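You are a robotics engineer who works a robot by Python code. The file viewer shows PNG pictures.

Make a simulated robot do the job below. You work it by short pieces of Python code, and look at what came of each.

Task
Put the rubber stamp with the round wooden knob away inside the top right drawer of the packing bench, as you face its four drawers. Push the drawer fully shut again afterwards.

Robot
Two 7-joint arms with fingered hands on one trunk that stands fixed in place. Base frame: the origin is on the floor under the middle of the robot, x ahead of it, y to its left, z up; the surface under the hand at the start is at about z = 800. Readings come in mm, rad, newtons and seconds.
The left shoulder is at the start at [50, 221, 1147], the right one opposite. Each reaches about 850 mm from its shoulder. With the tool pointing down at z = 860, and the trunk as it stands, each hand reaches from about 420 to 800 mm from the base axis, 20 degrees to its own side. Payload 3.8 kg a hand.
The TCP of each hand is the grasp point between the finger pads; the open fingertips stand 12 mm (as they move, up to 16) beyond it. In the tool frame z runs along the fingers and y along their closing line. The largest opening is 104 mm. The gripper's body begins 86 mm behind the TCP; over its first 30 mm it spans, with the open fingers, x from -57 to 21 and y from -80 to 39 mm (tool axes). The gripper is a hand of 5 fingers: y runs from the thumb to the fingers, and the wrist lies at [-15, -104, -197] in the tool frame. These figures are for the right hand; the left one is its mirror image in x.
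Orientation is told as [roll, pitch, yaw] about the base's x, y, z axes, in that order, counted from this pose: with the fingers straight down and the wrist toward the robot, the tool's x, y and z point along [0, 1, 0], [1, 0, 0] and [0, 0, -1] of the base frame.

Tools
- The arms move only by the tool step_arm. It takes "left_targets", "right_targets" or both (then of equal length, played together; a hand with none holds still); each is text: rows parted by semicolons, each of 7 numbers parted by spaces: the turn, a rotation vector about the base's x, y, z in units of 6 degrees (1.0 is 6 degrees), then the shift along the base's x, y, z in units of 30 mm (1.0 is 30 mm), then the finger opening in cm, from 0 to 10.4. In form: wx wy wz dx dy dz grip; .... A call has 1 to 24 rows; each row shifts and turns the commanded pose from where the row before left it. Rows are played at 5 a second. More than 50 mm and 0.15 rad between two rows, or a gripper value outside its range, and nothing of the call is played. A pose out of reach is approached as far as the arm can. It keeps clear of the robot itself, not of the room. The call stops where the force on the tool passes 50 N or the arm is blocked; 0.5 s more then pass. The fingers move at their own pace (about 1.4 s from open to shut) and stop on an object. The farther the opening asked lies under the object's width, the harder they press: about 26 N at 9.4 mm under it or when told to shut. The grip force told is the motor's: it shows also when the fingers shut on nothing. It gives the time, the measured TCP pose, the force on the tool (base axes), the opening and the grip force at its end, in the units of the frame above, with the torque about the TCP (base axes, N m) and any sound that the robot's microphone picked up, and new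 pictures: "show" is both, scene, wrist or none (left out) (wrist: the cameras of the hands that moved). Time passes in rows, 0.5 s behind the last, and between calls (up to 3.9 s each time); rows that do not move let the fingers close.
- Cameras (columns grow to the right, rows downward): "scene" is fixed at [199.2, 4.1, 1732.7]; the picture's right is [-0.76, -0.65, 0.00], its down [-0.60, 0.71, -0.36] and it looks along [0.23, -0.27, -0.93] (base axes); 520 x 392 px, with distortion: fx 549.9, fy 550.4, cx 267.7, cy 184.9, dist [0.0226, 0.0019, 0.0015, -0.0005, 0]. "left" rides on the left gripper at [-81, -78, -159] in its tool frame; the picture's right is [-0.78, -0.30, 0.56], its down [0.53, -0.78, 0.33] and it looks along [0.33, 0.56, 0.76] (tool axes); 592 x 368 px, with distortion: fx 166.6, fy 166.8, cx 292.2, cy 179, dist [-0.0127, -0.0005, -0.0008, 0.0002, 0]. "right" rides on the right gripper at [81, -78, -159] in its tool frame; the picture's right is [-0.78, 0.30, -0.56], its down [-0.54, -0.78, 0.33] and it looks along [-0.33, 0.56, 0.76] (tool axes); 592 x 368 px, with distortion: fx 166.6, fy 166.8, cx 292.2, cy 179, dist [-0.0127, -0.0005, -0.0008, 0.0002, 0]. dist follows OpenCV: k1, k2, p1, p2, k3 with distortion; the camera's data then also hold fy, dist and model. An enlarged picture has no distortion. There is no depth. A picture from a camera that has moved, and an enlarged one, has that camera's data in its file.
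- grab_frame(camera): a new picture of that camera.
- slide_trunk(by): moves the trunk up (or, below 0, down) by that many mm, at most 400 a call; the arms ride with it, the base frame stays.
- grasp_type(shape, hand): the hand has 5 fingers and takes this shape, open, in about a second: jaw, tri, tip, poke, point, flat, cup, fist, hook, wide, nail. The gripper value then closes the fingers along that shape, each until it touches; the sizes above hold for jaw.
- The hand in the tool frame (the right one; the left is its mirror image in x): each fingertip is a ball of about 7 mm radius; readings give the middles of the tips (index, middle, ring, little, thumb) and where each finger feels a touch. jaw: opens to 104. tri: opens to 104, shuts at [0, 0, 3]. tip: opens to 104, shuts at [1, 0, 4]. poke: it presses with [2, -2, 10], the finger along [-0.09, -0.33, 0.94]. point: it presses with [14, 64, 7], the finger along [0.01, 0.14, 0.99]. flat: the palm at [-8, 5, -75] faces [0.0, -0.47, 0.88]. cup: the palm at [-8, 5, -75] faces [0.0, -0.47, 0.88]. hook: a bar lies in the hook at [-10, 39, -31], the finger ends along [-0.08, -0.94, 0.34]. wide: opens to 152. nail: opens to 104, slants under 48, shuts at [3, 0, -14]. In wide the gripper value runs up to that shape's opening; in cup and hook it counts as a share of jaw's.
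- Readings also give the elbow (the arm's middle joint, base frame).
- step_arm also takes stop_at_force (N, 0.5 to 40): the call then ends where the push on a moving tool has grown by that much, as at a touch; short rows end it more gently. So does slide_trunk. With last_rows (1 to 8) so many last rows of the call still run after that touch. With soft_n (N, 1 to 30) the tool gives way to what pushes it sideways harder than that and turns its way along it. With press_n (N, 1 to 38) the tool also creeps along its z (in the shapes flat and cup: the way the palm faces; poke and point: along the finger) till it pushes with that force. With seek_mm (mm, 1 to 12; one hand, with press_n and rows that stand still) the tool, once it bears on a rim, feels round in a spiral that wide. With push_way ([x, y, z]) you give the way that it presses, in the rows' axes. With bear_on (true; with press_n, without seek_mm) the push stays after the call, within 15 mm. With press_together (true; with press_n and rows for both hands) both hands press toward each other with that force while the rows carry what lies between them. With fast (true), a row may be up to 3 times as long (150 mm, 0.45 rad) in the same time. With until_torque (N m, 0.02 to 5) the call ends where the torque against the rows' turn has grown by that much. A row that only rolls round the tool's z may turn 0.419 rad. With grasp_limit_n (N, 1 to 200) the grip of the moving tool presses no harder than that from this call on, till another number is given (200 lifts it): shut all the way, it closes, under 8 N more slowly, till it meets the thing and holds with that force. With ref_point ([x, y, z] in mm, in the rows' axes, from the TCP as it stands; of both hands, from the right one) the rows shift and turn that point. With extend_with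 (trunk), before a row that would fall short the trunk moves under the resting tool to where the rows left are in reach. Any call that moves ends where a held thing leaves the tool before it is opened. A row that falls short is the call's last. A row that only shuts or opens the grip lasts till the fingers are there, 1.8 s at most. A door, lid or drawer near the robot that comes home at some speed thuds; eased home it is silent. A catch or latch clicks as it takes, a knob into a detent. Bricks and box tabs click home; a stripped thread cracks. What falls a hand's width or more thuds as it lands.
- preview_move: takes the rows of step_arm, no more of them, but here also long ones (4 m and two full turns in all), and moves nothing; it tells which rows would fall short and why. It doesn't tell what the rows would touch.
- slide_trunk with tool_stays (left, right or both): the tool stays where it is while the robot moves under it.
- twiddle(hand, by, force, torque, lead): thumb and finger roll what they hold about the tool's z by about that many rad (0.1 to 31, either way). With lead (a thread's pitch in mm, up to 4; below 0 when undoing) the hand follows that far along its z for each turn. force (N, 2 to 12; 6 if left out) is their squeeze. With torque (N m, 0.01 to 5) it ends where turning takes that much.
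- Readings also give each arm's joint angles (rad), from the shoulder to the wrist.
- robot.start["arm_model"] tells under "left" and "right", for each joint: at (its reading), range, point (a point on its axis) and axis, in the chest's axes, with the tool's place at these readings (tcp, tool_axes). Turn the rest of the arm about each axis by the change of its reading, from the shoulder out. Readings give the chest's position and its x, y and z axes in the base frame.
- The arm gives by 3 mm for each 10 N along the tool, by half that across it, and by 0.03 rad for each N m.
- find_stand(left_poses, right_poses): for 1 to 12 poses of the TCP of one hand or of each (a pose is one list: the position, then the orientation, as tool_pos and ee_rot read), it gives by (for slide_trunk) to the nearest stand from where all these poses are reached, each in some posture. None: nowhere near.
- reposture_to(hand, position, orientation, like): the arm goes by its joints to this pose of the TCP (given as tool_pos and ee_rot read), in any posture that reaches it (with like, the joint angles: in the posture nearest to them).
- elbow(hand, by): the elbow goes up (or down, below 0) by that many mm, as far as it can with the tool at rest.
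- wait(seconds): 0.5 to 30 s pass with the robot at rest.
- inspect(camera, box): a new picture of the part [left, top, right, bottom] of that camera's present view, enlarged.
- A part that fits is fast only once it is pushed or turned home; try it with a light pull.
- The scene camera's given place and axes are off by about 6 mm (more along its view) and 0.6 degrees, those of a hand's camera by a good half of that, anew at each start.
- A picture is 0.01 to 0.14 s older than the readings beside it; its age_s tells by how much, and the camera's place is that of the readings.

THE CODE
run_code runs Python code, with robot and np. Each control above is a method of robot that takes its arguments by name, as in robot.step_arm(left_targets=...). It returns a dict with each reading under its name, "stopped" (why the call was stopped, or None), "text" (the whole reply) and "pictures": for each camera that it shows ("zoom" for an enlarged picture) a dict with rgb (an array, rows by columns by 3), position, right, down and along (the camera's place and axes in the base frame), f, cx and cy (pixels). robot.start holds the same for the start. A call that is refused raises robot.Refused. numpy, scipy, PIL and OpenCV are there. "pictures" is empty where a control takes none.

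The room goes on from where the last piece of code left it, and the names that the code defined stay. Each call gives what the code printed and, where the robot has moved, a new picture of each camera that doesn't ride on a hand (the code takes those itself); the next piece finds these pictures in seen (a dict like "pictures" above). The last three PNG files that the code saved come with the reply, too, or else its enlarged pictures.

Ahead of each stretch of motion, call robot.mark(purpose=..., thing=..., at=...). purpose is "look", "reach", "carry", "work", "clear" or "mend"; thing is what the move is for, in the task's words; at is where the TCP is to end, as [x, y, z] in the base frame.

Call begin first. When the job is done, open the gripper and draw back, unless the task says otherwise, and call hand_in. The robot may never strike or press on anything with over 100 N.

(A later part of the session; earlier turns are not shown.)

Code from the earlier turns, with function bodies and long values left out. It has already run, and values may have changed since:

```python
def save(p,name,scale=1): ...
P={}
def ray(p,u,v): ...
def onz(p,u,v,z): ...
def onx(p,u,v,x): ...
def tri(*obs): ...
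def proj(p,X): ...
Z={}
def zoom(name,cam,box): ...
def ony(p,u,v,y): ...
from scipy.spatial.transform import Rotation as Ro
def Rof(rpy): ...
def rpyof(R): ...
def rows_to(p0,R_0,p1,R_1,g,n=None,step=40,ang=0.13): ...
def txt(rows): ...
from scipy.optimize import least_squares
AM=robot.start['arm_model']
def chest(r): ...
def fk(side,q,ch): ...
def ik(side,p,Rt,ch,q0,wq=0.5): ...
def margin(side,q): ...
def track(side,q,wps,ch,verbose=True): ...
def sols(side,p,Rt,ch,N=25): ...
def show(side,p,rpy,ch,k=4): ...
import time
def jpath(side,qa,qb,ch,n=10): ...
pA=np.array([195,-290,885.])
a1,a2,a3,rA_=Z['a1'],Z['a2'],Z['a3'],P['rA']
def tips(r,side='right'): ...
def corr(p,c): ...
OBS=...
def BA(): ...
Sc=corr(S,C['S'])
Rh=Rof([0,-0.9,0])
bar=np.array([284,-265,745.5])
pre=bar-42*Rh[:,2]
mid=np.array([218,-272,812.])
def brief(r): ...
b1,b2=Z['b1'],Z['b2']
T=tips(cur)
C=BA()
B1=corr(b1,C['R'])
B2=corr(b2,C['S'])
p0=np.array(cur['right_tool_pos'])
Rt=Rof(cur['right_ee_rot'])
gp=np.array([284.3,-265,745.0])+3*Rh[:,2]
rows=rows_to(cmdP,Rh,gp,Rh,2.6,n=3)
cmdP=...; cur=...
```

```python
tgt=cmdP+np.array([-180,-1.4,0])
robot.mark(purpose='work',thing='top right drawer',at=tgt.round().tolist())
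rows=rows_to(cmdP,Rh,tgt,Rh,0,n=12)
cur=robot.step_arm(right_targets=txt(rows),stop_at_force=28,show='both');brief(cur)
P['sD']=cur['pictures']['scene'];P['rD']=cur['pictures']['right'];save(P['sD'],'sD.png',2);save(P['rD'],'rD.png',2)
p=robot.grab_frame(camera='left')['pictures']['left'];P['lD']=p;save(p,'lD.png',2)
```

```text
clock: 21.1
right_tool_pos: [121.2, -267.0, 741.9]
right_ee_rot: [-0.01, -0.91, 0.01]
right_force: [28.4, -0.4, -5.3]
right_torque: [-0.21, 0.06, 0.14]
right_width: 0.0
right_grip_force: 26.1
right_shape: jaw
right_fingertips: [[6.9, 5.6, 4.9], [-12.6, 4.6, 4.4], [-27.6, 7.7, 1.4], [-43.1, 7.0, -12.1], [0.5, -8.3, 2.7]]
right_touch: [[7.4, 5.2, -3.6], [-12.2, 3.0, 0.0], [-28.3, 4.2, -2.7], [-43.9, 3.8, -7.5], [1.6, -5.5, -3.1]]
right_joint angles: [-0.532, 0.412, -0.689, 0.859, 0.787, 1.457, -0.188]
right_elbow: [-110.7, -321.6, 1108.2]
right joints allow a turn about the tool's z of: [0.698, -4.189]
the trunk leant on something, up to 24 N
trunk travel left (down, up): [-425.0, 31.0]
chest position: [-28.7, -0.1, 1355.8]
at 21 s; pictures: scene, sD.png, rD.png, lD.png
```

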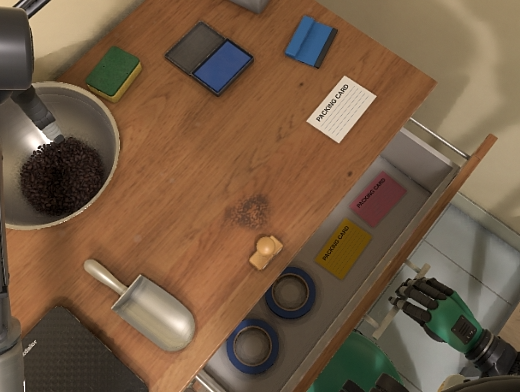

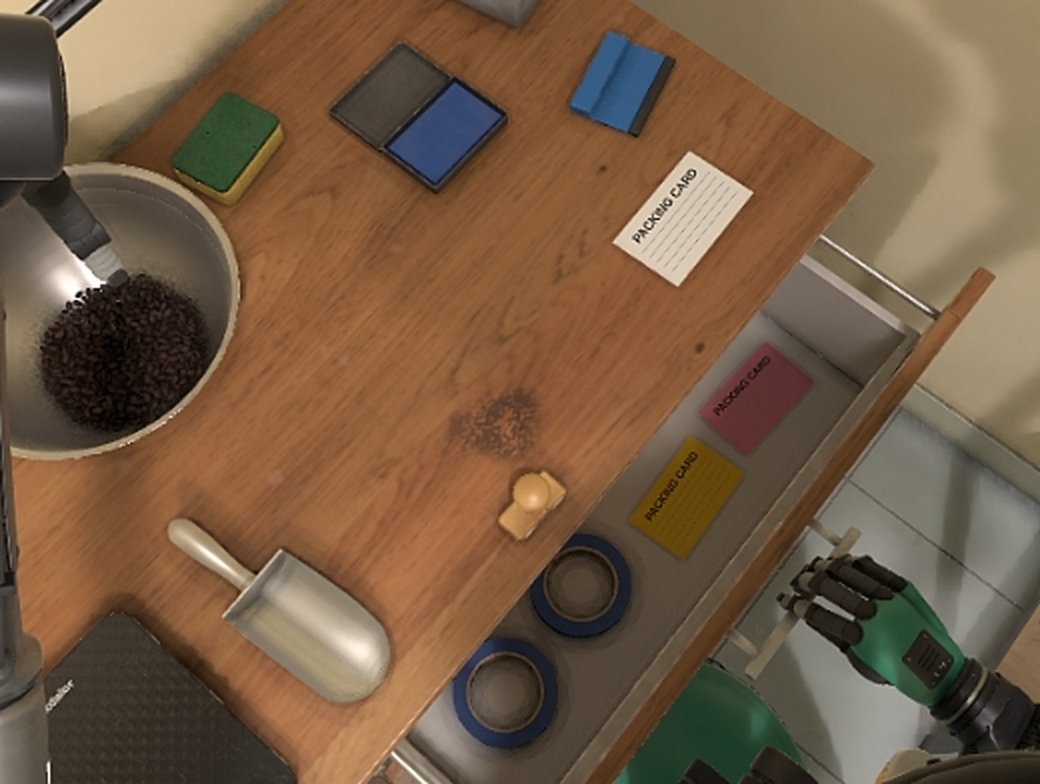

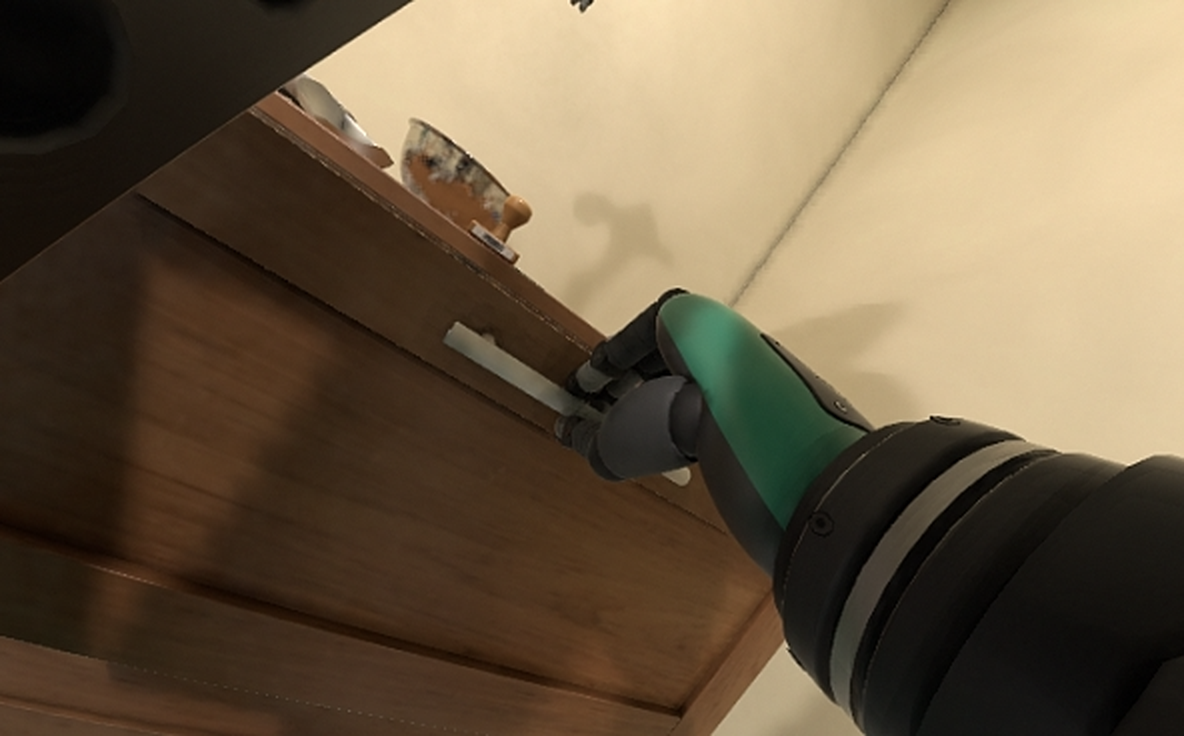

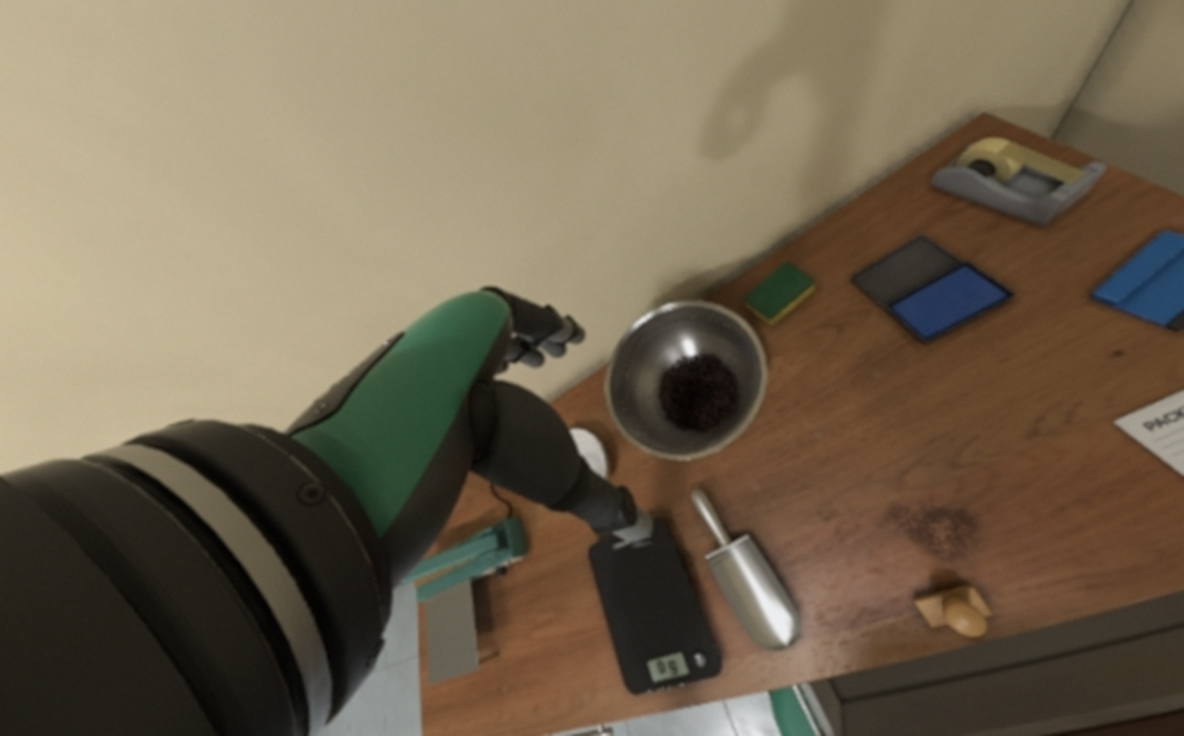

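```python
print(cur['stopped']);print(cur['text'][:300]);print([k for k in cur])
robot.mark(purpose='mend',thing='top right drawer',at=[130,-266,743])
cur=robot.step_arm(right_targets='0 0 0 0.4 0 0 0; 0 0 0 0.37 0 0 0; 0 0 0 0 0 0 0; 0 0 0 0 0 0 0');brief(cur);print(cur['stopped'])
zoom('d1','scene',[300,100,510,270])
zoom('d2','scene',[180,240,400,392])
zoom('d3','left',[385,280,592,368])
```

```text
None
clock: 21.1
left_tool_pos: [569.2, -44.4, 1261.6]
left_ee_rot: [-0.002, 0.002, 0.0]
left_force: [0.2, -0.2, -0.1]
left_torque: [0.0, 0.03, -0.01]
left_width: 103.5
left_grip_force: 0.0
left_shape: jaw
left_fingertips: [[-6.0, 58.4, 2.9], [11.4, 59.6, 3.2], [28.0, 60.0, -0.3], [43.4, 56.5, -18.8], [-
['stopped', 'text', 'clock', 'left_tool_pos', 'left_ee_rot', 'left_force', 'left_torque', 'left_width', 'left_grip_force', 'left_shape', 'left_fingertips', 'left_joint angles', 'left_elbow', 'right_tool_pos', 'right_ee_rot', 'right_force', 'right_torque', 'right_width', 'right_grip_force', 'right_shape', 'right_fingertips', 'right_touch', 'right_joint angles', 'right_elbow', "right joints allow a turn about the tool's z of", 'the trunk leant on something, up to 24 N', 'trunk travel left (down, up)', 'chest position', 'chest axes', 'pictures']
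clock: 22.6
right_tool_pos: [128.8, -267.8, 739.0]
right_ee_rot: [-0.009, -0.898, 0.009]
right_force: [-3.6, -1.0, -7.3]
right_mean force: [-2.9, 1.19, -5.17]
right_torque: [-0.11, -0.14, 0.0]
right_width: 0.0
right_grip_force: 26.3
right_shape: jaw
right_fingertips: [[7.6, -0.4, 3.5], [-10.3, -1.7, -0.5], [-26.9, 3.0, -1.1], [-42.9, 5.8, -11.9], [0.5, -8.3, 2.7]]
right_touch: [[6.9, 0.6, -4.9], [-9.2, -1.8, -4.7], [-27.7, 0.1, -6.9], [-42.8, 2.7, -12.5], [0.4, -9.3, -8.4]]
right_joint angles: [-0.52, 0.433, -0.719, 0.887, 0.824, 1.435, -0.206]
right_elbow: [-106.6, -324.5, 1106.0]
right joints allow a turn about the tool's z of: [0.698, -4.189]
the trunk leant on something, up to 24 N
trunk travel left (down, up): [-425.0, 31.0]
chest position: [-29.7, -0.4, 1355.0]
None
d1 (392, 520, 3) {'position': array([ 199.2,    4.1, 1732.7]), 'right': array([-0.7641, -0.6451,  0.    ]), 'down': array([-0.6022,  0.7134, -0.3584]), 'along': array([ 0.2312, -0.2739, -0.9336]), 'f': 1269.1, 'cx': -55.9, 'cy': 195.6, 'age_s': 0.047}
d2 (392, 520, 3) {'position': array([ 199.2,    4.1, 1732.7]), 'right': array([-0.7641, -0.6451,  0.    ]), 'down': array([-0.6022,  0.7134, -0.3584]), 'along': array([ 0.2312, -0.2739, -0.9336]), 'f': 1301.2, 'cx': 207.2, 'cy': -101.0, 'age_s': 0.047}
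d3 (373, 592, 3) {'position': array([ 490.4, -126.9, 1421.9]), 'right': array([-0.2957, -0.7757, -0.5576]), 'down': array([-0.7771,  0.5347, -0.3318]), 'along': array([ 0.5555,  0.3352, -0.761 ]), 'f': 422.2, 'cx': -237.7, 'cy': -155.3, 'age_s': 0.039}
at 23 s; pictures: scene, d1.png, d2.png, d3.png
```

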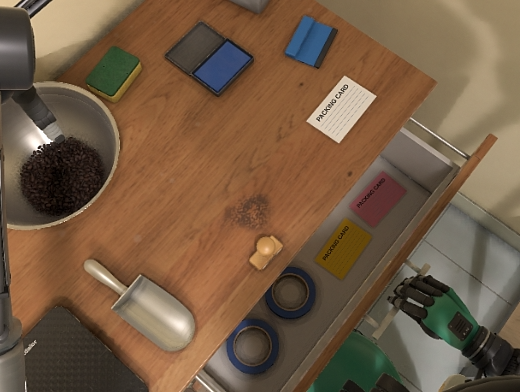

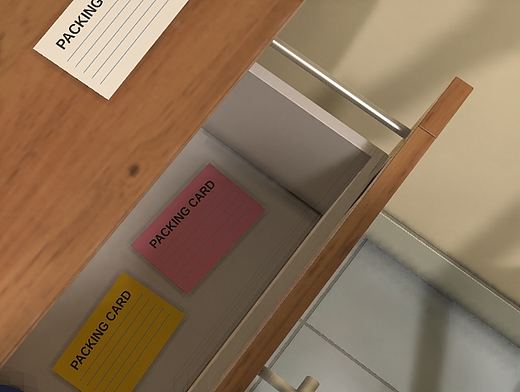

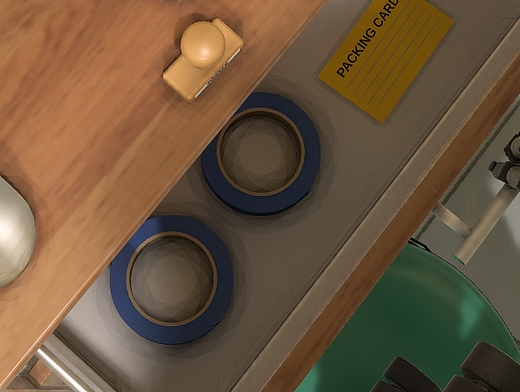

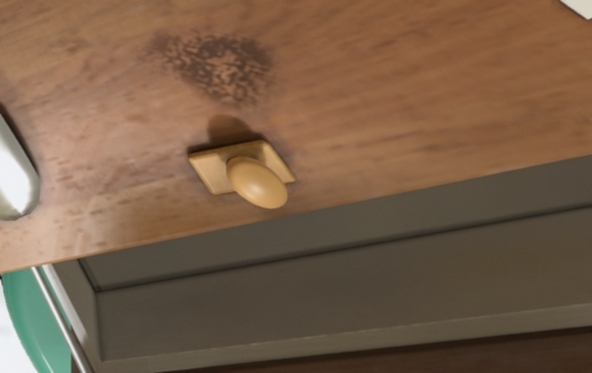

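```python
D1,D2,D3=corr(Z['d1'],C['S']),corr(Z['d2'],C['S']),corr(Z['d3'],C['L'])
print('bar end',onz(D2,461,259,745).round(1),'before',onz(corr(P['sD'],C['S']),751/2,675/2,745).round(1))
print('front top outer',onz(D1,473,86,775).round(),onz(D1,456,77,775).round(),onz(D2,410,238,775).round(),onz(D2,290,391,775).round(),onz(D2,262,391,775).round())
# card size: white card on bench vs. those in drawer
W=[onz(Sc,u/2,v/2,801) for u,v in [(612,241),(692,152),(753,192),(677,286)]];print('white',[np.linalg.norm(W[i]-W[i-1]).round(1) for i in range(4)])
for z in (600,630,660,690):
    K=[onz(D1,u,v,z) for u,v in [(133,246),(210,164),(266,207),(188,292)]];print(z,[np.linalg.norm(K[i]-K[i-1]).round(1) for i in range(4)],'floor corner',onz(D1,321,214,z).round(),'L: floor front edge',onz(D3,97,291,z).round(),onz(D3,590,207,z).round())
for z in (720,740,760):
    print(z,'box top inner corner',onz(D1,370,157,z).round(),'L',onz(D3,102,360,z).round(),onz(D3,590,302,z).round(), 'S front wall inner',onz(D1,190,388,z).round(),onz(D2,243,391,z).round(),'left wall',onz(D2,60,330,z).round())
```

```text
bar end [ 118.6 -189.1  745. ] before [ 118.5 -189.7  745. ]
front top outer [ 160. -637.  775.] [ 175. -635.  775.] [ 158. -172.  775.] [160. -36. 775.] [174. -24. 775.]
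white [np.float64(76.0), np.float64(127.0), np.float64(72.3), np.float64(126.9)]
600 [np.float64(66.4), np.float64(114.8), np.float64(66.9), np.float64(116.3)] floor corner [ 193. -545.  600.] L: floor front edge [221.  29. 600.] [ 221. -400.  600.]
630 [np.float64(64.6), np.float64(111.8), np.float64(65.1), np.float64(113.2)] floor corner [ 193. -531.  630.] L: floor front edge [231.  24. 630.] [ 231. -390.  630.]
660 [np.float64(62.9), np.float64(108.8), np.float64(63.3), np.float64(110.2)] floor corner [ 193. -516.  660.] L: floor front edge [241.  18. 660.] [ 241. -380.  660.]
690 [np.float64(61.1), np.float64(105.7), np.float64(61.5), np.float64(107.1)] floor corner [ 193. -501.  690.] L: floor front edge [251.  13. 690.] [ 251. -369.  690.]
720 box top inner corner [ 190. -558.  720.] L [213.  36. 720.] [ 213. -313.  720.] S front wall inner [ 191. -294.  720.] [184. -17. 720.] left wall [314.  38. 720.]
740 box top inner corner [ 190. -547.  740.] L [221.  32. 740.] [ 221. -308.  740.] S front wall inner [ 191. -288.  740.] [184. -16. 740.] left wall [312.  37. 740.]
760 box top inner corner [ 191. -536.  760.] L [229.  27. 760.] [ 229. -302.  760.] S front wall inner [ 191. -282.  760.] [184. -16. 760.] left wall [310.  36. 760.]
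at 23 s; pictures: none, as the robot has not moved
```

```python
zf=497
print('pink',[onz(D1,u,v,zf)[:2].round().tolist() for u,v in [(133,246),(210,164),(266,207),(188,292)]])
print('yellow',[onz(D1,u,v,zf)[:2].round().tolist() for u,v in [(124,272),(185,313)]],[onz(D2,u,v,zf)[:2].round().tolist() for u,v in [(319,75),(382,123),(453,25)]])
for c in [(260,150),(171,278)]: print('tape',onz(D2,*c,zf+20).round(),np.linalg.norm(onz(D2,c[0]+61,c[1],zf+20)-onz(D2,*c,zf+20)).round())
zoom('d4','left',[400,325,470,368])
zoom('d5','scene',[180,340,270,392])
zoom('d6','scene',[380,265,520,392])
```

```text
pink [[321.0, -442.0], [313.0, -567.0], [240.0, -565.0], [248.0, -438.0]]
yellow [[311.0, -413.0], [238.0, -418.0]] [[305.0, -289.0], [230.0, -291.0], [235.0, -413.0]]
tape [ 302. -193.  517.] 57.0
tape [291. -53. 517.] 55.0
d4 (373, 592, 3) {'position': array([ 490.4, -126.9, 1421.9]), 'right': array([-0.2957, -0.7757, -0.5576]), 'down': array([-0.7771,  0.5347, -0.3318]), 'along': array([ 0.5555,  0.3352, -0.761 ]), 'f': 1295.6, 'cx': -849.2, 'cy': -1156.1, 'age_s': 0.039}
d5 (392, 520, 3) {'position': array([ 199.2,    4.1, 1732.7]), 'right': array([-0.7641, -0.6451,  0.    ]), 'down': array([-0.6022,  0.7134, -0.3584]), 'along': array([ 0.2312, -0.2739, -0.9336]), 'f': 3189.3, 'cx': 506.6, 'cy': -815.7, 'age_s': 0.047}
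d6 (392, 520, 3) {'position': array([ 199.2,    4.1, 1732.7]), 'right': array([-0.7641, -0.6451,  0.    ]), 'down': array([-0.6022,  0.7134, -0.3584]), 'along': array([ 0.2312, -0.2739, -0.9336]), 'f': 1705.6, 'cx': -302.8, 'cy': -246.5, 'age_s': 0.047}
at 23 s; pictures: d4.png, d5.png, d6.png
```

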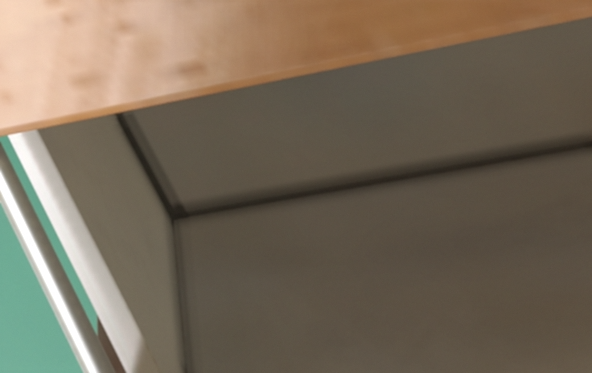

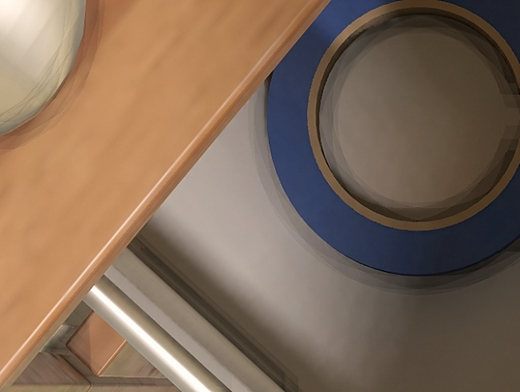

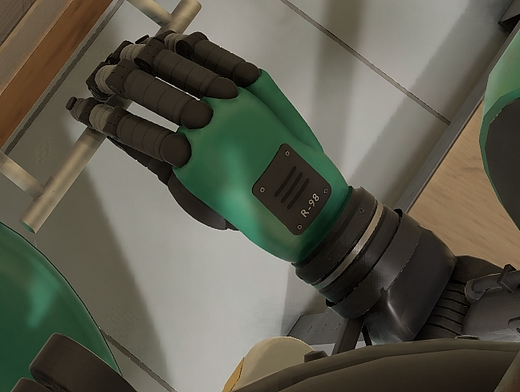

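```python
CH=chest(cur);pL=np.array(cur['left_tool_pos']);RL=Rof(cur['left_ee_rot']);qL=np.array(cur['left_joint angles'])
for z in (950,850,750,680):
    Rp=Rof([0,0.9,-0.3])
    rows=rows_to(pL,RL,[400,80,z+100],Rp,10.4,n=3)+rows_to([400,80,z+100],Rp,[330,80,z],Rp,10.4,n=1)+rows_to([330,80,z],Rp,[130,80,z],Rp,10.4,n=20)
    print(z,robot.preview_move(left_targets=txt(rows))['text'])
```

```text
950 every row is in reach
left fingertips at the last pose, as now bent (base frame): [[160.0, 65.0, 903.0], [165.0, 81.0, 902.0], [173.0, 96.0, 903.0], [190.0, 107.0, 918.0], [93.0, 92.0, 995.0]]
850 left hand would fall short: row 24 (row 24: the arm would meet the robot's body; short by 6.0 mm and 0.0 rad; the last pose is in reach with the trunk moved by -100.0 mm; with extend_with the robot looks for a place from which the rows are in reach)
left fingertips at the last pose, as now bent (base frame): [[160.0, 65.0, 803.0], [165.0, 81.0, 802.0], [173.0, 96.0, 804.0], [190.0, 107.0, 818.0], [93.0, 92.0, 895.0]]
750 left hand would fall short: row 17, 18, 19, 20, 21, 22, 23, 24 (row 17: the arm would meet the robot's body; short by 6.0 mm and 0.0 rad; no clear posture reaches the last pose from here; with extend_with the robot looks for a place from which the rows are in reach)
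left fingertips at the last pose, as now bent (base frame): [[160.0, 65.0, 703.0], [165.0, 81.0, 702.0], [173.0, 96.0, 704.0], [190.0, 107.0, 718.0], [93.0, 92.0, 796.0]]
680 left hand would fall short: row 4, 5, 6, 17, 18, 19, 20, 21, 22, 23, 24 (row 4: the arm is stretched; short by 111.0 mm and 0.0 rad; no clear posture reaches the last pose from here; with extend_with the robot looks for a place from which the rows are in reach)
left fingertips at the last pose, as now bent (base frame): [[160.0, 65.0, 633.0], [165.0, 81.0, 632.0], [173.0, 96.0, 633.0], [190.0, 107.0, 648.0], [93.0, 92.0, 725.0]]
at 23 s; pictures: scene
```

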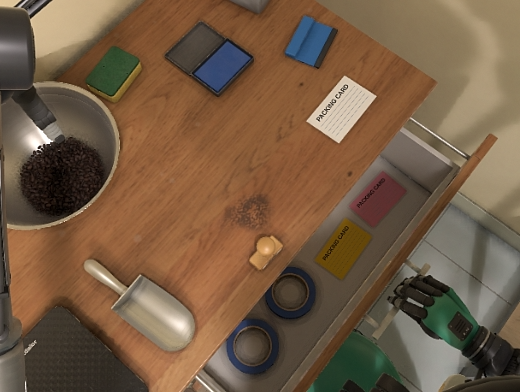

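```python
def intool(p,pos,rpy):
    Rt=Rof(rpy);o=dict(p);o['position']=Rt.T@(np.asarray(p['position'])-pos)
    for k in('right','down','along'):o[k]=Rt.T@np.asarray(p[k])
    return o
tA=intool(corr(a3,C['S']),np.array([194.4,-291.5,885]),[0.005,-0.9,-0.003])
tB=intool(corr(b2,C['S']),np.array([251.3,-265.6,771.2]),[0.002,-0.903,0])
tC=intool(corr(Z['c2'],C['S']),np.array([289,-266,743.4]),[-0.007,-0.901,0.008])
tD=intool(corr(Z['d6'],C['S']),np.array([128.8,-267.8,739]),[-0.009,-0.898,0.009])
for n,o in dict(s1=[(tC,413,247),(tD,285,151),(tB,473,283)],s2=[(tC,381,292),(tD,262,189),(tB,426,333),(tA,344,164)],s3=[(tC,458,296),(tD,326,192),(tA,387,166)],s4=[(tC,428,338),(tD,300,226),(tA,371,190)],
  mi=[(tC,272,243),(tD,177,150),(tB,315,280)],mm=[(tC,303,200),(tD,196,113),(tB,345,238)],mr=[(tC,337,176),(tD,223,88),(tB,382,210)]).items(): print(n,tri(*o))
# silhouette of the hand in its own camera, cut with planes of tool x
tR=intool(corr(P['rB'],C['R']),np.array([251.3,-265.6,771.2]),[0.002,-0.903,0])
for n,(u,v) in dict(mcp=(690,292),b1=(740,315),plate1=(775,337),plate2=(850,405),wr1=(940,418),wr2=(1030,440),wr3=(1170,455)).items():
    print(n,[onx(tR,u/2,v/2,x).round().tolist() for x in (10,0,-10)])
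```

```text
s1 (array([ -31.7,   -7.1, -108.5]), [2.1, 2.1, 4.2])
s2 (array([  -4.3,   -6.1, -109.2]), [0.2, 0.4, 0.7, 1.0])
s3 (array([ -25.4,  -25.7, -128.3]), [0.4, 1.0, 0.8])
s4 (array([  -3.7,  -30.7, -125.4]), [0.4, 0.5, 0.6])
mi (array([ 14.2,  42.7, -85.3]), [1.0, 0.5, 0.6])
mm (array([-12.7,  33.4, -76. ]), [0.1, 0.0, 0.1])
mr (array([-34.7,  24.5, -74.9]), [1.3, 0.8, 0.6])
mcp [[10.0, 34.0, -86.0], [0.0, 51.0, -75.0], [-10.0, 67.0, -64.0]]
b1 [[10.0, 5.0, -110.0], [0.0, 18.0, -103.0], [-10.0, 31.0, -95.0]]
plate1 [[10.0, -10.0, -121.0], [0.0, 1.0, -115.0], [-10.0, 11.0, -110.0]]
plate2 [[10.0, -35.0, -135.0], [0.0, -28.0, -132.0], [-10.0, -22.0, -128.0]]
wr1 [[10.0, -40.0, -147.0], [0.0, -35.0, -145.0], [-10.0, -29.0, -144.0]]
wr2 [[10.0, -45.0, -155.0], [0.0, -40.0, -154.0], [-10.0, -36.0, -154.0]]
wr3 [[10.0, -49.0, -164.0], [0.0, -44.0, -165.0], [-10.0, -40.0, -166.0]]
at 23 s; pictures: none, as the robot has not moved
```

```python
CH=chest(cur);qR=np.array(cur['right_joint angles'])
cmdP=tgt+np.array([23.1,0,0]);print(cmdP)
Rg=Rof([0,0.49,0])
a=0.0035+60/200*0.1375
CH2=(CH[0]+[12,0,-60.5],Ro.from_rotvec([0,a,0]).as_matrix())
qP,e=ik('right',np.array([236,-258,553.]),Rg,CH2,np.array([0.2,0.5,-1,0.8,0.2,-0.5,1.0]));print('place',qP.round(2),e)
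q=track('right',qP,[([236,-258,690],Rg),([220,-258,740],Rg),([220,-258,880],Rg),([348,-167,900],Rg),([348,-167,856],Rg),([348,-167,900],Rg)],CH2)
qG,e=ik('right',np.array([345,-167,965.]),Rg,CH,q);print(qG.round(2),e)
w1=cmdP-36*Rh[:,2]
print('from handle')
q1=track('right',qR,[(w1,Rh),([110,-267,850],Rof([0,-0.75,0]))],CH)
jpath('right',q1,qG,CH)
print('cartesian')
track('right',q1,[([170,-245,900],Rof([0,-0.35,0])),([260,-205,950],Rof([0,0.1,0])),([345,-167,965],Rg)],CH)
```

```text
[ 129.74998073 -266.4         743.1351701 ]
place [ 0.19  0.62 -1.11  1.08  0.49 -0.57  0.76] 0.0015863480218575381
   [ 236. -258.  690.] err 0.0 [ 0.12  1.   -1.02  1.77  0.5  -0.88  0.93] marg 0.74 elb [  51. -454. 1116.] wr [ 237. -273.  913.]
   [ 220. -258.  740.] err 0.0 [ 0.08  1.15 -1.    1.99  0.51 -0.94  1.01] marg 0.52 elb [  44. -477. 1151.] wr [ 221. -273.  963.]
   [ 220. -258.  880.] err 0.0 [ 0.16  1.49 -0.87  2.41  0.77 -1.08  1.08] marg 0.11 elb [  46. -511. 1250.] wr [ 221. -273. 1103.]
   [ 348. -167.  900.] err 0.0 [ 0.55  0.89 -0.91  2.06  0.8  -1.53  0.94] marg 0.45 elb [ 136. -433. 1125.] wr [ 349. -182. 1123.]
   [ 348. -167.  856.] err 0.0 [ 0.51  0.86 -0.96  1.97  0.73 -1.43  0.92] marg 0.54 elb [ 130. -426. 1113.] wr [ 349. -182. 1079.]
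   [ 348. -167.  900.] err 0.0 [ 0.55  0.89 -0.91  2.06  0.8  -1.53  0.94] marg 0.45 elb [ 136. -433. 1125.] wr [ 349. -182. 1123.]
[ 0.54  0.88 -0.92  2.04  0.82 -1.53  0.93] 6.564176254502044e-05
from handle
   [ 102. -266.  766.] err 0.0 [-0.64  0.5  -0.7   1.05  0.84  1.44 -0.26] marg 0.51 elb [-132. -344. 1129.] wr [-118. -281.  806.]
   [ 110. -267.  850.] err 0.0 [-0.99  0.8  -0.57  1.72  1.06  1.2  -0.54] marg 0.16 elb [-156. -420. 1217.] wr [-101. -282.  923.]
[ 110. -267.  850.] z [ 0.68  0.   -0.73] cam [ -55. -186.  913.] wr [-101. -282.  923.] elb [-156. -420. 1217.]
[ 160. -210.  833.] z [ 0.6   0.24 -0.77] cam [  -8. -168.  922.] wr [ -38. -270.  917.] elb [-133. -421. 1194.]
[ 199. -157.  827.] z [ 0.46  0.43 -0.78] cam [  39. -155.  938.] wr [  23. -259.  920.] elb [-107. -422. 1175.]
[ 229. -114.  829.] z [ 0.29  0.55 -0.78] cam [  86. -144.  958.] wr [  82. -247.  933.] elb [ -78. -423. 1161.]
[250. -84. 835.] z [ 0.11  0.6  -0.79] cam [ 132. -134.  981.] wr [ 137. -237.  953.] elb [ -48. -424. 1151.]
[267. -67. 845.] z [-0.07  0.58 -0.81] cam [ 176. -124. 1008.] wr [ 188. -226.  980.] elb [ -16. -425. 1146.]
[281. -64. 857.] z [-0.22  0.51 -0.83] cam [ 218. -113. 1035.] wr [ 233. -217. 1014.] elb [  15. -426. 1145.]
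[296. -75. 874.] z [-0.33  0.4  -0.86] cam [ 256. -102. 1062.] wr [ 271. -207. 1053.] elb [  46. -428. 1149.]
[312. -98. 896.] z [-0.41  0.26 -0.87] cam [ 291.  -92. 1089.] wr [ 303. -198. 1095.] elb [  76. -429. 1158.]
[ 329. -129.  926.] z [-0.45  0.13 -0.88] cam [ 322.  -86. 1115.] wr [ 328. -190. 1141.] elb [ 104. -430. 1171.]
[ 345. -167.  965.] z [-0.47  0.   -0.88] cam [ 351.  -86. 1142.] wr [ 346. -182. 1188.] elb [ 130. -431. 1188.]
cartesian
   [ 170. -245.  900.] err 0.0 [-1.13  1.11 -0.36  2.3   1.89  0.9  -1.16] marg 0.02 elb [-105. -478. 1271.] wr [   4. -260. 1049.]
   [ 260. -205.  950.] err 28.6 [-0.7   0.01 -0.16  2.48  2.84  1.24 -2.98] marg 0.02 elb [-156. -219. 1113.] wr [ 168. -181. 1154.]
   [ 345. -167.  965.] err 36.0 [-0.02 -0.11 -0.18  2.04  2.84  1.87 -2.98] marg 0.02 elb [  33. -183. 1065.] wr [ 337. -141. 1187.]
at 23 s; pictures: none, as the robot has not moved
```

```python
def hand_spheres(op):
    h=op/2+7;S_=[]
    for x in (6,-11,-27):
        S_+=[(x,h,4,7.5),(x,h+10,-9,9),(x,min(h+22,64),-28,11),(x,30,-76,12)]
    S_+=[(-43,h+2,-12,7.5),(-43,h+15,-35,10),(-45,22,-78,12)]
    S_+=[(0,-h,3,7.5),(0,-h-8,-20,11),(0,-h-10,-50,16),(0,-45,-80,22),(-15,-10,-88,22),(-30,-10,-88,22),(-15,-35,-112,25),(-15,-62,-152,35),(-15,-104,-197,38),(86,-87,-171,24)]
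    return np.array(S_,float)
def boxd(W,lo,hi): return np.linalg.norm(np.maximum(np.maximum(np.array(lo)-W,W-np.array(hi)),0),axis=1)
OB={'table':([311,-650,778],[900,600,800]),'front':([159,-640,460],[176,70,775]),'wall':([159,-600,460],[191,50,668]),'trunk':([-160,-135,0],[159,135,840]),'trunk2':([-100,-135,0],[100,135,1400]),'scoop':([325,-40,800],[560,90,850]),'stamp':([332,-200,800],[365,-139,872]),'bar':([112,-356,739],[125,-187,751])}
def clear(p,Rt,op,skip=()):
    H=hand_spheres(op);W=p+H[:,:3]@Rt.T
    return {k:float((boxd(W,*b)-H[:,3]).min()) for k,b in OB.items() if k not in skip}
def swivels(p,Rt,ch,q0,ds):
    out=[]
    for d in ds:
        qq=q0.copy();qq[2]+=d*1.0;qq[0]-=d*0.7
        q,e=ik('right',np.array(p,float),Rt,ch,qq)
        if e<1: out.append(q)
    return out
res=[]
for ps,th in [([110,-267,850],-0.75),([115,-285,870],-0.8),([115,-310,870],-0.8),([115,-285,840],-0.85),([112,-300,890],-0.9)]:
    qs=track('right',qR,[(w1,Rh),(ps,Rof([0,th,0]))],CH,verbose=False)
    for pe in ([340,-170,955],[320,-200,965]):
        for qe in swivels(pe,Rg,CH,qG,(-0.8,-0.4,0,0.5,1.0)):
            cl={};Ps=[]
            for k in range(21):
                p,Rt,_=fk('right',qs+(qe-qs)*k/20,CH);Ps.append(p)
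                for n,v in clear(p,Rt,40,('bar',)).items(): cl[n]=min(cl.get(n,1e9),v)
            Ln=np.linalg.norm(np.diff(Ps,axis=0),axis=1).sum()
            res.append((min(cl.values()),Ln,ps,th,pe,qs,qe,min(cl,key=cl.get)))
res.sort(key=lambda r:-r[0])
for r_ in res[:25]: print(round(r_[0]),round(r_[1]),r_[2],r_[3],r_[4],'ms %.2f'%margin('right',r_[5]).min(),r_[6].round(2),r_[7])
```

```text
5 473 [115, -310, 870] -0.8 [320, -200, 965] ms 0.11 [ 1.09  1.14 -1.58  2.13  1.01 -1.23  1.1 ] trunk2
4 444 [112, -300, 890] -0.9 [320, -200, 965] ms 0.11 [ 0.77  1.12 -1.23  2.13  0.94 -1.34  1.02] stamp
4 455 [115, -310, 870] -0.8 [340, -170, 955] ms 0.11 [ 0.78  0.98 -1.23  2.04  0.91 -1.38  1.04] stamp
2 441 [115, -310, 870] -0.8 [320, -200, 965] ms 0.11 [ 0.77  1.12 -1.23  2.13  0.94 -1.34  1.02] stamp
1 457 [112, -300, 890] -0.9 [340, -170, 955] ms 0.11 [ 0.78  0.98 -1.23  2.04  0.91 -1.38  1.04] trunk2
0 438 [115, -285, 870] -0.8 [320, -200, 965] ms 0.12 [ 0.77  1.12 -1.23  2.13  0.94 -1.34  1.02] trunk2
-1 476 [112, -300, 890] -0.9 [320, -200, 965] ms 0.11 [ 1.09  1.14 -1.58  2.13  1.01 -1.23  1.1 ] trunk2
-2 414 [115, -285, 870] -0.8 [320, -200, 965] ms 0.12 [ 0.47  1.03 -0.89  2.13  0.86 -1.45  0.93] stamp
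-2 485 [115, -310, 870] -0.8 [340, -170, 955] ms 0.11 [ 1.07  1.   -1.56  2.04  0.99 -1.26  1.12] trunk2
-2 453 [115, -285, 840] -0.85 [320, -200, 965] ms 0.25 [ 0.77  1.12 -1.23  2.13  0.94 -1.34  1.02] stamp
-3 431 [115, -285, 870] -0.8 [340, -170, 955] ms 0.12 [ 0.52  0.89 -0.93  2.04  0.8  -1.5   0.93] stamp
-4 418 [110, -267, 850] -0.75 [320, -200, 965] ms 0.16 [ 0.47  1.03 -0.89  2.13  0.86 -1.45  0.93] trunk2
-5 463 [115, -285, 840] -0.85 [340, -170, 955] ms 0.25 [ 0.78  0.98 -1.23  2.04  0.91 -1.38  1.04] trunk2
-5 440 [112, -300, 890] -0.9 [340, -170, 955] ms 0.11 [ 0.52  0.89 -0.93  2.04  0.8  -1.5   0.93] stamp
-6 438 [115, -310, 870] -0.8 [340, -170, 955] ms 0.11 [ 0.52  0.89 -0.93  2.04  0.8  -1.5   0.93] stamp
-7 445 [115, -285, 840] -0.85 [340, -170, 955] ms 0.25 [ 0.52  0.89 -0.93  2.04  0.8  -1.5   0.93] stamp
-7 485 [115, -285, 840] -0.85 [320, -200, 965] ms 0.25 [ 1.09  1.14 -1.58  2.13  1.01 -1.23  1.1 ] trunk2
-7 422 [112, -300, 890] -0.9 [320, -200, 965] ms 0.11 [ 0.47  1.03 -0.89  2.13  0.86 -1.45  0.93] stamp
-8 423 [115, -285, 870] -0.8 [340, -170, 955] ms 0.12 [ 0.3   0.75 -0.67  2.04  0.67 -1.63  0.79] stamp
-8 433 [112, -300, 890] -0.9 [340, -170, 955] ms 0.11 [ 0.3   0.75 -0.67  2.04  0.67 -1.63  0.79] stamp
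-8 450 [115, -285, 870] -0.8 [340, -170, 955] ms 0.12 [ 0.78  0.98 -1.23  2.04  0.91 -1.38  1.04] trunk2
-9 488 [112, -300, 890] -0.9 [340, -170, 955] ms 0.11 [ 1.07  1.   -1.56  2.04  0.99 -1.26  1.12] trunk2
-9 431 [115, -310, 870] -0.8 [340, -170, 955] ms 0.11 [ 0.3   0.75 -0.67  2.04  0.67 -1.63  0.79] stamp
-9 407 [110, -267, 850] -0.75 [320, -200, 965] ms 0.16 [ 0.21  0.87 -0.59  2.13  0.73 -1.6   0.79] stamp
-10 408 [110, -267, 850] -0.75 [320, -200, 965] ms 0.16 [ 0.1   0.73 -0.43  2.13  0.62 -1.69  0.67] stamp
at 23 s; pictures: none, as the robot has not moved
```

```python
from scipy.interpolate import CubicSpline
# faster fk
def rodr(a,t):
    K=np.array([[0,-a[2],a[1]],[a[2],0,-a[0]],[-a[1],a[0],0]]);return np.eye(3)+np.sin(t)*K+(1-np.cos(t))*K@K
_M={s:(np.array([np.array(a)/np.linalg.norm(a) for a in AM[s]['axis']]),np.array(AM[s]['point']),np.array(AM[s]['at']),np.array(AM[s]['tcp']),np.array(AM[s]['tool_axes']).T) for s in AM}
def fk(side,q,ch):
    ax,pt,at,tcp,ta=_M[side];Rm=np.eye(3);t=np.zeros(3);pts=[];cp,cR=ch
    for i in range(7):
        pts.append(cp+cR@(Rm@pt[i]+t));Ri=rodr(ax[i],q[i]-at[i]);t=t+Rm@(pt[i]-Ri@pt[i]);Rm=Rm@Ri
    return cp+cR@(Rm@tcp+t),cR@Rm@ta,pts
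def optpath(qs,qe,pe,Re,ch,op,want,NK=4,N=24,skip=()):
    rg=np.array(AM['right']['range']);ts=np.linspace(0,1,NK+2)
    def build(x): return CubicSpline(ts,np.vstack([qs,x.reshape(-1,7)]),bc_type='natural')(np.linspace(0,1,N+1))
    def f(x):
        Q=build(x);F=[fk('right',q,ch) for q in Q];Pp=np.array([a[0] for a in F]);Rs=Ro.from_matrix(np.array([a[1] for a in F]))
        res=[(np.diff(Q,axis=0)*60).ravel(),np.diff(Pp,axis=0).ravel()*0.6,np.diff(Pp,2,axis=0).ravel()*1.5,((Rs[1:]*Rs[:-1].inv()).as_rotvec()*120).ravel()]
        res.append(np.maximum(0.18-np.minimum(Q-rg[:,0],rg[:,1]-Q),0).ravel()*300)
        for k in range(1,N+1):
            c=clear(F[k][0],F[k][1],op,skip);res.append([2*max(want(n,k/N)-v,0) for n,v in c.items()])
        res+= [(Pp[-1]-pe)*10,Ro.from_matrix(F[-1][1]@Re.T).as_rotvec()*3000]
        return np.concatenate(res)
    x0=np.array([qs+(qe-qs)*t for t in ts[1:]]).ravel()
    s=least_squares(f,x0,max_nfev=40);return build(s.x)
q1=track('right',qR,[(w1,Rh)],CH)
pe=np.array([348.5,-167,965.])
t=time.time()
Q=optpath(q1,qG,pe,Rg,CH,42,lambda n,s:{'bar':min(8+150*s,30),'trunk':min(20+60*s,32),'trunk2':min(20+60*s,32),'front':30,'wall':30}.get(n,45))
print(time.time()-t)
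for q in Q[::2]:
    p,Rt,pts=fk('right',q,CH);c=clear(p,Rt,42);k=min(c,key=c.get);print(p.round(),rpyof(Rt).round(2),q.round(2),k,round(c[k]),pts[3].round())
```

```text
[ 102. -266.  766.] err 0.0 [-0.64  0.5  -0.7   1.05  0.84  1.44 -0.26] marg 0.51 elb [-132. -344. 1129.] wr [-118. -281.  806.]
24.822729110717773
[ 102. -266.  766.] [ 0.  -0.9 -0. ] [-0.64  0.5  -0.7   1.05  0.84  1.44 -0.26] bar 18 [-132. -344. 1129.]
[ 104. -256.  786.] [ 0.11 -0.83 -0.01] [-0.78  0.58 -0.59  1.28  0.77  1.27 -0.22] bar 20 [-152. -367. 1158.]
[ 118. -243.  807.] [ 0.18 -0.75  0.03] [-0.9   0.65 -0.48  1.5   0.71  1.07 -0.18] bar 30 [-163. -386. 1184.]
[ 144. -230.  821.] [ 0.23 -0.65  0.08] [-0.96  0.7  -0.37  1.68  0.67  0.82 -0.12] front 37 [-164. -401. 1200.]
[ 174. -220.  828.] [ 0.27 -0.52  0.13] [-0.98  0.73 -0.27  1.82  0.65  0.53 -0.05] front 30 [-159. -410. 1207.]
[ 201. -211.  841.] [ 0.29 -0.39  0.17] [-0.98  0.73 -0.16  1.96  0.63  0.22  0.04] trunk2 45 [-156. -413. 1208.]
[ 221. -204.  863.] [ 0.29 -0.25  0.2 ] [-0.96  0.72 -0.07  2.11  0.58 -0.11  0.13] trunk2 38 [-155. -412. 1205.]
[ 238. -200.  887.] [ 0.27 -0.11  0.2 ] [-0.9   0.69 -0.01  2.24  0.53 -0.44  0.23] trunk2 32 [-149. -407. 1193.]
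[ 256. -195.  909.] [0.23 0.02 0.19] [-0.76  0.65 -0.02  2.32  0.49 -0.79  0.31] stamp 45 [-129. -398. 1166.]
[ 276. -189.  929.] [0.18 0.14 0.16] [-0.55  0.61 -0.08  2.33  0.45 -1.12  0.38] stamp 45 [ -91. -386. 1134.]
[ 298. -183.  942.] [0.14 0.26 0.12] [-0.32  0.56 -0.18  2.28  0.43 -1.4   0.43] stamp 49 [ -41. -371. 1108.]
[ 322. -176.  951.] [0.08 0.38 0.06] [-0.09  0.5  -0.28  2.17  0.42 -1.62  0.48] stamp 55 [  15. -354. 1093.]
[ 348. -167.  965.] [ 0.    0.49 -0.  ] [ 0.14  0.44 -0.38  2.02  0.41 -1.81  0.53] stamp 69 [  74. -336. 1093.]
at 23 s; pictures: none, as the robot has not moved
```

```python
pe=np.array([348.5,-167,922.])
qG2,_=ik('right',pe,Rg,CH,qG)
Q=optpath(q1,qG2,pe,Rg,CH,55,lambda n,s:{'bar':min(8+150*s,30),'trunk':min(20+60*s,34),'trunk2':min(20+60*s,34),'front':32,'wall':30,'stamp':min(42,22+100*(1-s))}.get(n,45),N=20)
F=[fk('right',q,CH) for q in Q]
for q,(p,Rt,pts) in list(zip(Q,F))[::2]:
    c=clear(p,Rt,55);k=min(c,key=c.get);print(p.round(),rpyof(Rt).round(2),q.round(2),k,round(c[k]),pts[3].round())
def poses_to_rows(p0,R_0,poses):
    rows=[]
    for p,Rt,g in poses:
        rows+=rows_to(p0,R_0,p,Rt,g,n=1);p0,R_0=p,Rt
    return rows
poses=[(cmdP,Rh,2.8),(cmdP-16*Rh[:,2],Rh,2.8)]+[(w1,Rh,2.8)]+[(F[k][0],F[k][1],min(6.2,2.8+max(0,k-6)*0.35)) for k in range(1,20)]+[(pe,Rg,6.2)]
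rows=poses_to_rows(cmdP,Rh,poses);A=np.array(rows);print(len(rows),np.linalg.norm(A[:,:3],axis=1).max()*np.radians(6),np.linalg.norm(A[:,3:6],axis=1).max()*30)
print(robot.preview_move(right_targets=txt(rows+rows_to(pe,Rg,pe-[0,0,66],Rg,6.2,n=1)))['text'])
ext=rows_to(pe,Rg,pe-[0,0,66],Rg,6.2,n=1)+rows_to(pe,Rg,[222,-258,922],Rg,6.2,n=1)+rows_to([0,0,0],Rg,[10,0,-220],Rg,6.2,n=1)
print(robot.preview_move(right_targets=txt(poses_to_rows(cmdP,Rh,poses[2:])+ext))['text'])
```

```text
[ 102. -266.  766.] [ 0.  -0.9 -0. ] [-0.64  0.5  -0.7   1.05  0.84  1.44 -0.26] trunk 21 [-132. -344. 1129.]
[ 166. -270.  740.] [ 0.26 -0.58  0.03] [-0.64  0.68 -0.56  1.29  0.71  0.87  0.05] bar -6 [-113. -393. 1151.]
[ 217. -265.  729.] [ 0.36 -0.23  0.06] [-0.52  0.84 -0.56  1.47  0.75  0.34  0.27] front -16 [ -72. -427. 1163.]
[ 237. -234.  729.] [0.46 0.13 0.07] [-0.23  0.95 -0.79  1.55  1.02 -0.09  0.35] front 9 [ -13. -447. 1169.]
[ 218. -206.  759.] [0.53 0.37 0.19] [-0.01  1.05 -0.99  1.67  1.22 -0.36  0.37] front 1 [  24. -463. 1189.]
[ 193. -178.  812.] [0.51 0.32 0.39] [-0.05  1.16 -0.95  1.92  1.06 -0.45  0.41] front 38 [  19. -479. 1215.]
[ 200. -139.  870.] [0.42 0.18 0.55] [-0.12  1.19 -0.85  2.16  0.81 -0.54  0.46] trunk2 32 [  14. -484. 1223.]
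[ 237. -110.  906.] [0.33 0.2  0.58] [ 0.07  1.08 -0.87  2.22  0.76 -0.81  0.53] stamp 41 [  39. -468. 1199.]
[ 278. -101.  928.] [0.25 0.33 0.51] [ 0.33  0.94 -0.95  2.16  0.8  -1.13  0.62] stamp 40 [  87. -442. 1178.]
[ 316. -124.  932.] [0.14 0.44 0.31] [ 0.45  0.86 -0.97  2.06  0.79 -1.33  0.74] stamp 31 [ 115. -426. 1173.]
[ 348. -167.  922.] [0.   0.49 0.  ] [ 0.47  0.83 -0.92  1.94  0.73 -1.45  0.89] stamp 25 [ 123. -420. 1171.]
23 0.22316152397283318 37.78740216831936
every row is in reach
right fingertips at the last pose, as now bent (base frame): [[347.0, -160.0, 853.0], [348.0, -177.0, 856.0], [352.0, -194.0, 855.0], [360.0, -210.0, 864.0], [340.0, -166.0, 858.0]]
every row is in reach
right fingertips at the last pose, as now bent (base frame): [[231.0, -251.0, 633.0], [232.0, -268.0, 637.0], [236.0, -285.0, 636.0], [243.0, -301.0, 644.0], [224.0, -257.0, 639.0]]
at 23 s; pictures: scene
```

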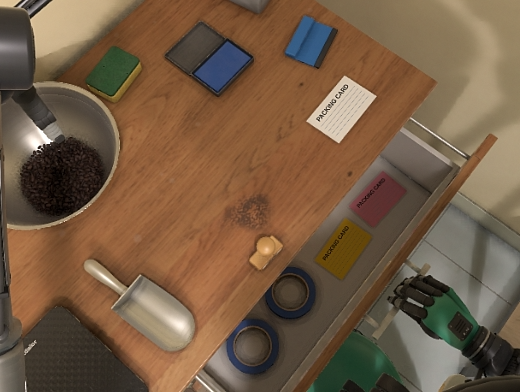

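```python
def optpath(qs,X0,pe,Re,ch,op,want,N=20,skip=(),nfev=30):
    rg=np.array(AM['right']['range']);ts=np.linspace(0,1,len(X0)+1)
    def build(x): return CubicSpline(ts,np.vstack([qs,x.reshape(-1,7)]),bc_type='natural')(np.linspace(0,1,N+1))
    def f(x):
        Q=build(x);F=[fk('right',q,ch) for q in Q];Pp=np.array([a[0] for a in F]);Rs=Ro.from_matrix(np.array([a[1] for a in F]))
        res=[(np.diff(Q,axis=0)*70).ravel(),np.diff(Pp,axis=0).ravel()*0.5,np.diff(Pp,2,axis=0).ravel()*1.5,((Rs[1:]*Rs[:-1].inv()).as_rotvec()*140).ravel()]
        res.append(np.maximum(0.25-np.minimum(Q-rg[:,0],rg[:,1]-Q),0).ravel()*300)
        for k in range(1,N+1):
            c=clear(F[k][0],F[k][1],op(k/N),skip);res.append([2*max(want(n,k/N)-v,0) for n,v in c.items()])
        res+= [(Pp[-1]-pe)*10,Ro.from_matrix(F[-1][1]@Re.T).as_rotvec()*3000]
        return np.concatenate(res)
    s=least_squares(f,np.array(X0).ravel(),max_nfev=nfev,x_scale=0.02);return build(s.x)
X0=[[-0.92,0.67,-0.44,1.57,0.69,0.97,-0.16],[-0.98,0.73,-0.18,1.93,0.63,0.28,0.02],[-0.87,0.68,-0.01,2.26,0.52,-0.51,0.25],[-0.41,0.58,-0.14,2.28,0.44,-1.29,0.41],[0.14,0.5,-0.45,1.94,0.45,-1.65,0.6]]
opf=lambda s:min(62,28+max(0,s*20-6)*3.5)
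Q=optpath(q1,X0,pe,Rg,CH,opf,lambda n,s:{'bar':min(15+150*s,30),'trunk':min(20+60*s,34),'trunk2':min(20+60*s,34),'front':35,'wall':30,'stamp':min(40,22+100*(1-s))}.get(n,45))
F=[fk('right',q,CH) for q in Q]
for i,(q,(p,Rt,pts)) in enumerate(zip(Q,F)):
    c=clear(p,Rt,opf(i/20));k=min(c,key=c.get);print(p.round(),rpyof(Rt).round(2),q.round(2),k,round(c[k]),pts[3].round())
poses=[(cmdP,Rh,2.8),(cmdP-16*Rh[:,2],Rh,2.8)]+[(w1,Rh,2.8)]+[(F[k][0],F[k][1],opf(k/20)/10) for k in range(1,20)]+[(pe,Rg,6.2)]
rows=poses_to_rows(cmdP,Rh,poses);A=np.array(rows);print(len(rows),np.linalg.norm(A[:,:3],axis=1).max()*np.radians(6),np.linalg.norm(A[:,3:6],axis=1).max()*30)
print(robot.preview_move(right_targets=txt(poses_to_rows(cmdP,Rh,poses[2:])+ext))['text'])
```

```text
[ 102. -266.  766.] [ 0.  -0.9 -0. ] [-0.64  0.5  -0.7   1.05  0.84  1.44 -0.26] bar 14 [-132. -344. 1129.]
[ 101. -262.  780.] [ 0.06 -0.87 -0.01] [-0.72  0.55 -0.65  1.18  0.81  1.37 -0.25] bar 17 [-143. -359. 1146.]
[ 105. -256.  795.] [ 0.11 -0.85 -0.  ] [-0.79  0.61 -0.6   1.31  0.78  1.29 -0.24] bar 25 [-151. -374. 1163.]
[ 114. -249.  810.] [ 0.15 -0.81  0.02] [-0.85  0.66 -0.55  1.44  0.76  1.19 -0.22] trunk2 35 [-155. -387. 1178.]
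[ 129. -243.  821.] [ 0.19 -0.77  0.05] [-0.89  0.71 -0.5   1.55  0.74  1.08 -0.2 ] trunk2 40 [-154. -400. 1190.]
[ 149. -237.  828.] [ 0.22 -0.72  0.08] [-0.91  0.75 -0.45  1.64  0.74  0.94 -0.16] front 36 [-149. -411. 1198.]
[ 173. -232.  832.] [ 0.24 -0.66  0.12] [-0.91  0.79 -0.39  1.73  0.74  0.78 -0.12] front 35 [-142. -421. 1203.]
[ 198. -228.  838.] [ 0.26 -0.58  0.16] [-0.91  0.82 -0.33  1.81  0.74  0.6  -0.08] front 41 [-135. -429. 1206.]
[ 220. -225.  847.] [ 0.28 -0.51  0.18] [-0.9   0.84 -0.25  1.89  0.74  0.42 -0.03] front 55 [-130. -434. 1209.]
[ 238. -223.  861.] [ 0.29 -0.44  0.2 ] [-0.91  0.85 -0.17  1.97  0.72  0.24  0.03] stamp 59 [-128. -436. 1211.]
[ 253. -222.  876.] [ 0.29 -0.36  0.21] [-0.91  0.83 -0.08  2.06  0.7   0.05  0.09] stamp 47 [-129. -436. 1211.]
[ 266. -222.  891.] [ 0.28 -0.29  0.22] [-0.9   0.81 -0.01  2.13  0.68 -0.15  0.15] stamp 40 [-129. -433. 1207.]
[ 277. -221.  904.] [ 0.26 -0.21  0.22] [-0.85  0.78  0.03  2.2   0.64 -0.35  0.2 ] stamp 38 [-126. -428. 1198.]
[ 288. -218.  914.] [ 0.24 -0.12  0.21] [-0.77  0.75  0.03  2.24  0.61 -0.57  0.25] stamp 38 [-117. -421. 1181.]
[ 299. -214.  922.] [ 0.21 -0.03  0.2 ] [-0.65  0.71 -0.    2.26  0.57 -0.78  0.29] stamp 41 [-100. -412. 1161.]
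[ 310. -207.  929.] [0.18 0.05 0.18] [-0.51  0.67 -0.06  2.26  0.53 -0.99  0.33] stamp 42 [ -77. -401. 1140.]
[ 320. -201.  932.] [0.16 0.14 0.15] [-0.37  0.62 -0.12  2.23  0.5  -1.17  0.37] stamp 42 [ -50. -389. 1122.]
[ 328. -194.  931.] [0.13 0.23 0.12] [-0.24  0.58 -0.19  2.18  0.46 -1.33  0.41] stamp 38 [ -22. -376. 1108.]
[ 335. -186.  927.] [0.1  0.32 0.09] [-0.13  0.53 -0.26  2.11  0.43 -1.46  0.44] stamp 31 [   6. -363. 1098.]
[ 342. -177.  923.] [0.06 0.41 0.05] [-0.01  0.49 -0.34  2.03  0.4  -1.58  0.48] stamp 26 [  34. -349. 1092.]
[ 348. -167.  922.] [0.   0.49 0.  ] [ 0.1   0.44 -0.41  1.94  0.38 -1.69  0.52] stamp 25 [  63. -335. 1089.]
23 0.10027563513227479 25.215038934746186
right hand would fall short: row 15, 16, 17, 18, 19, 20, 21, 22, 23, 24 (row 15: joint 5 at its end (1 is at the shoulder); short by 13.0 mm and 0.087 rad; another posture of the arm reaches the last pose; with extend_with the robot looks for a place from which the rows are in reach)
right fingertips at the last pose, as now bent (base frame): [[231.0, -251.0, 633.0], [232.0, -268.0, 637.0], [236.0, -285.0, 636.0], [244.0, -301.0, 644.0], [224.0, -257.0, 639.0]]
at 23 s; pictures: scene
```

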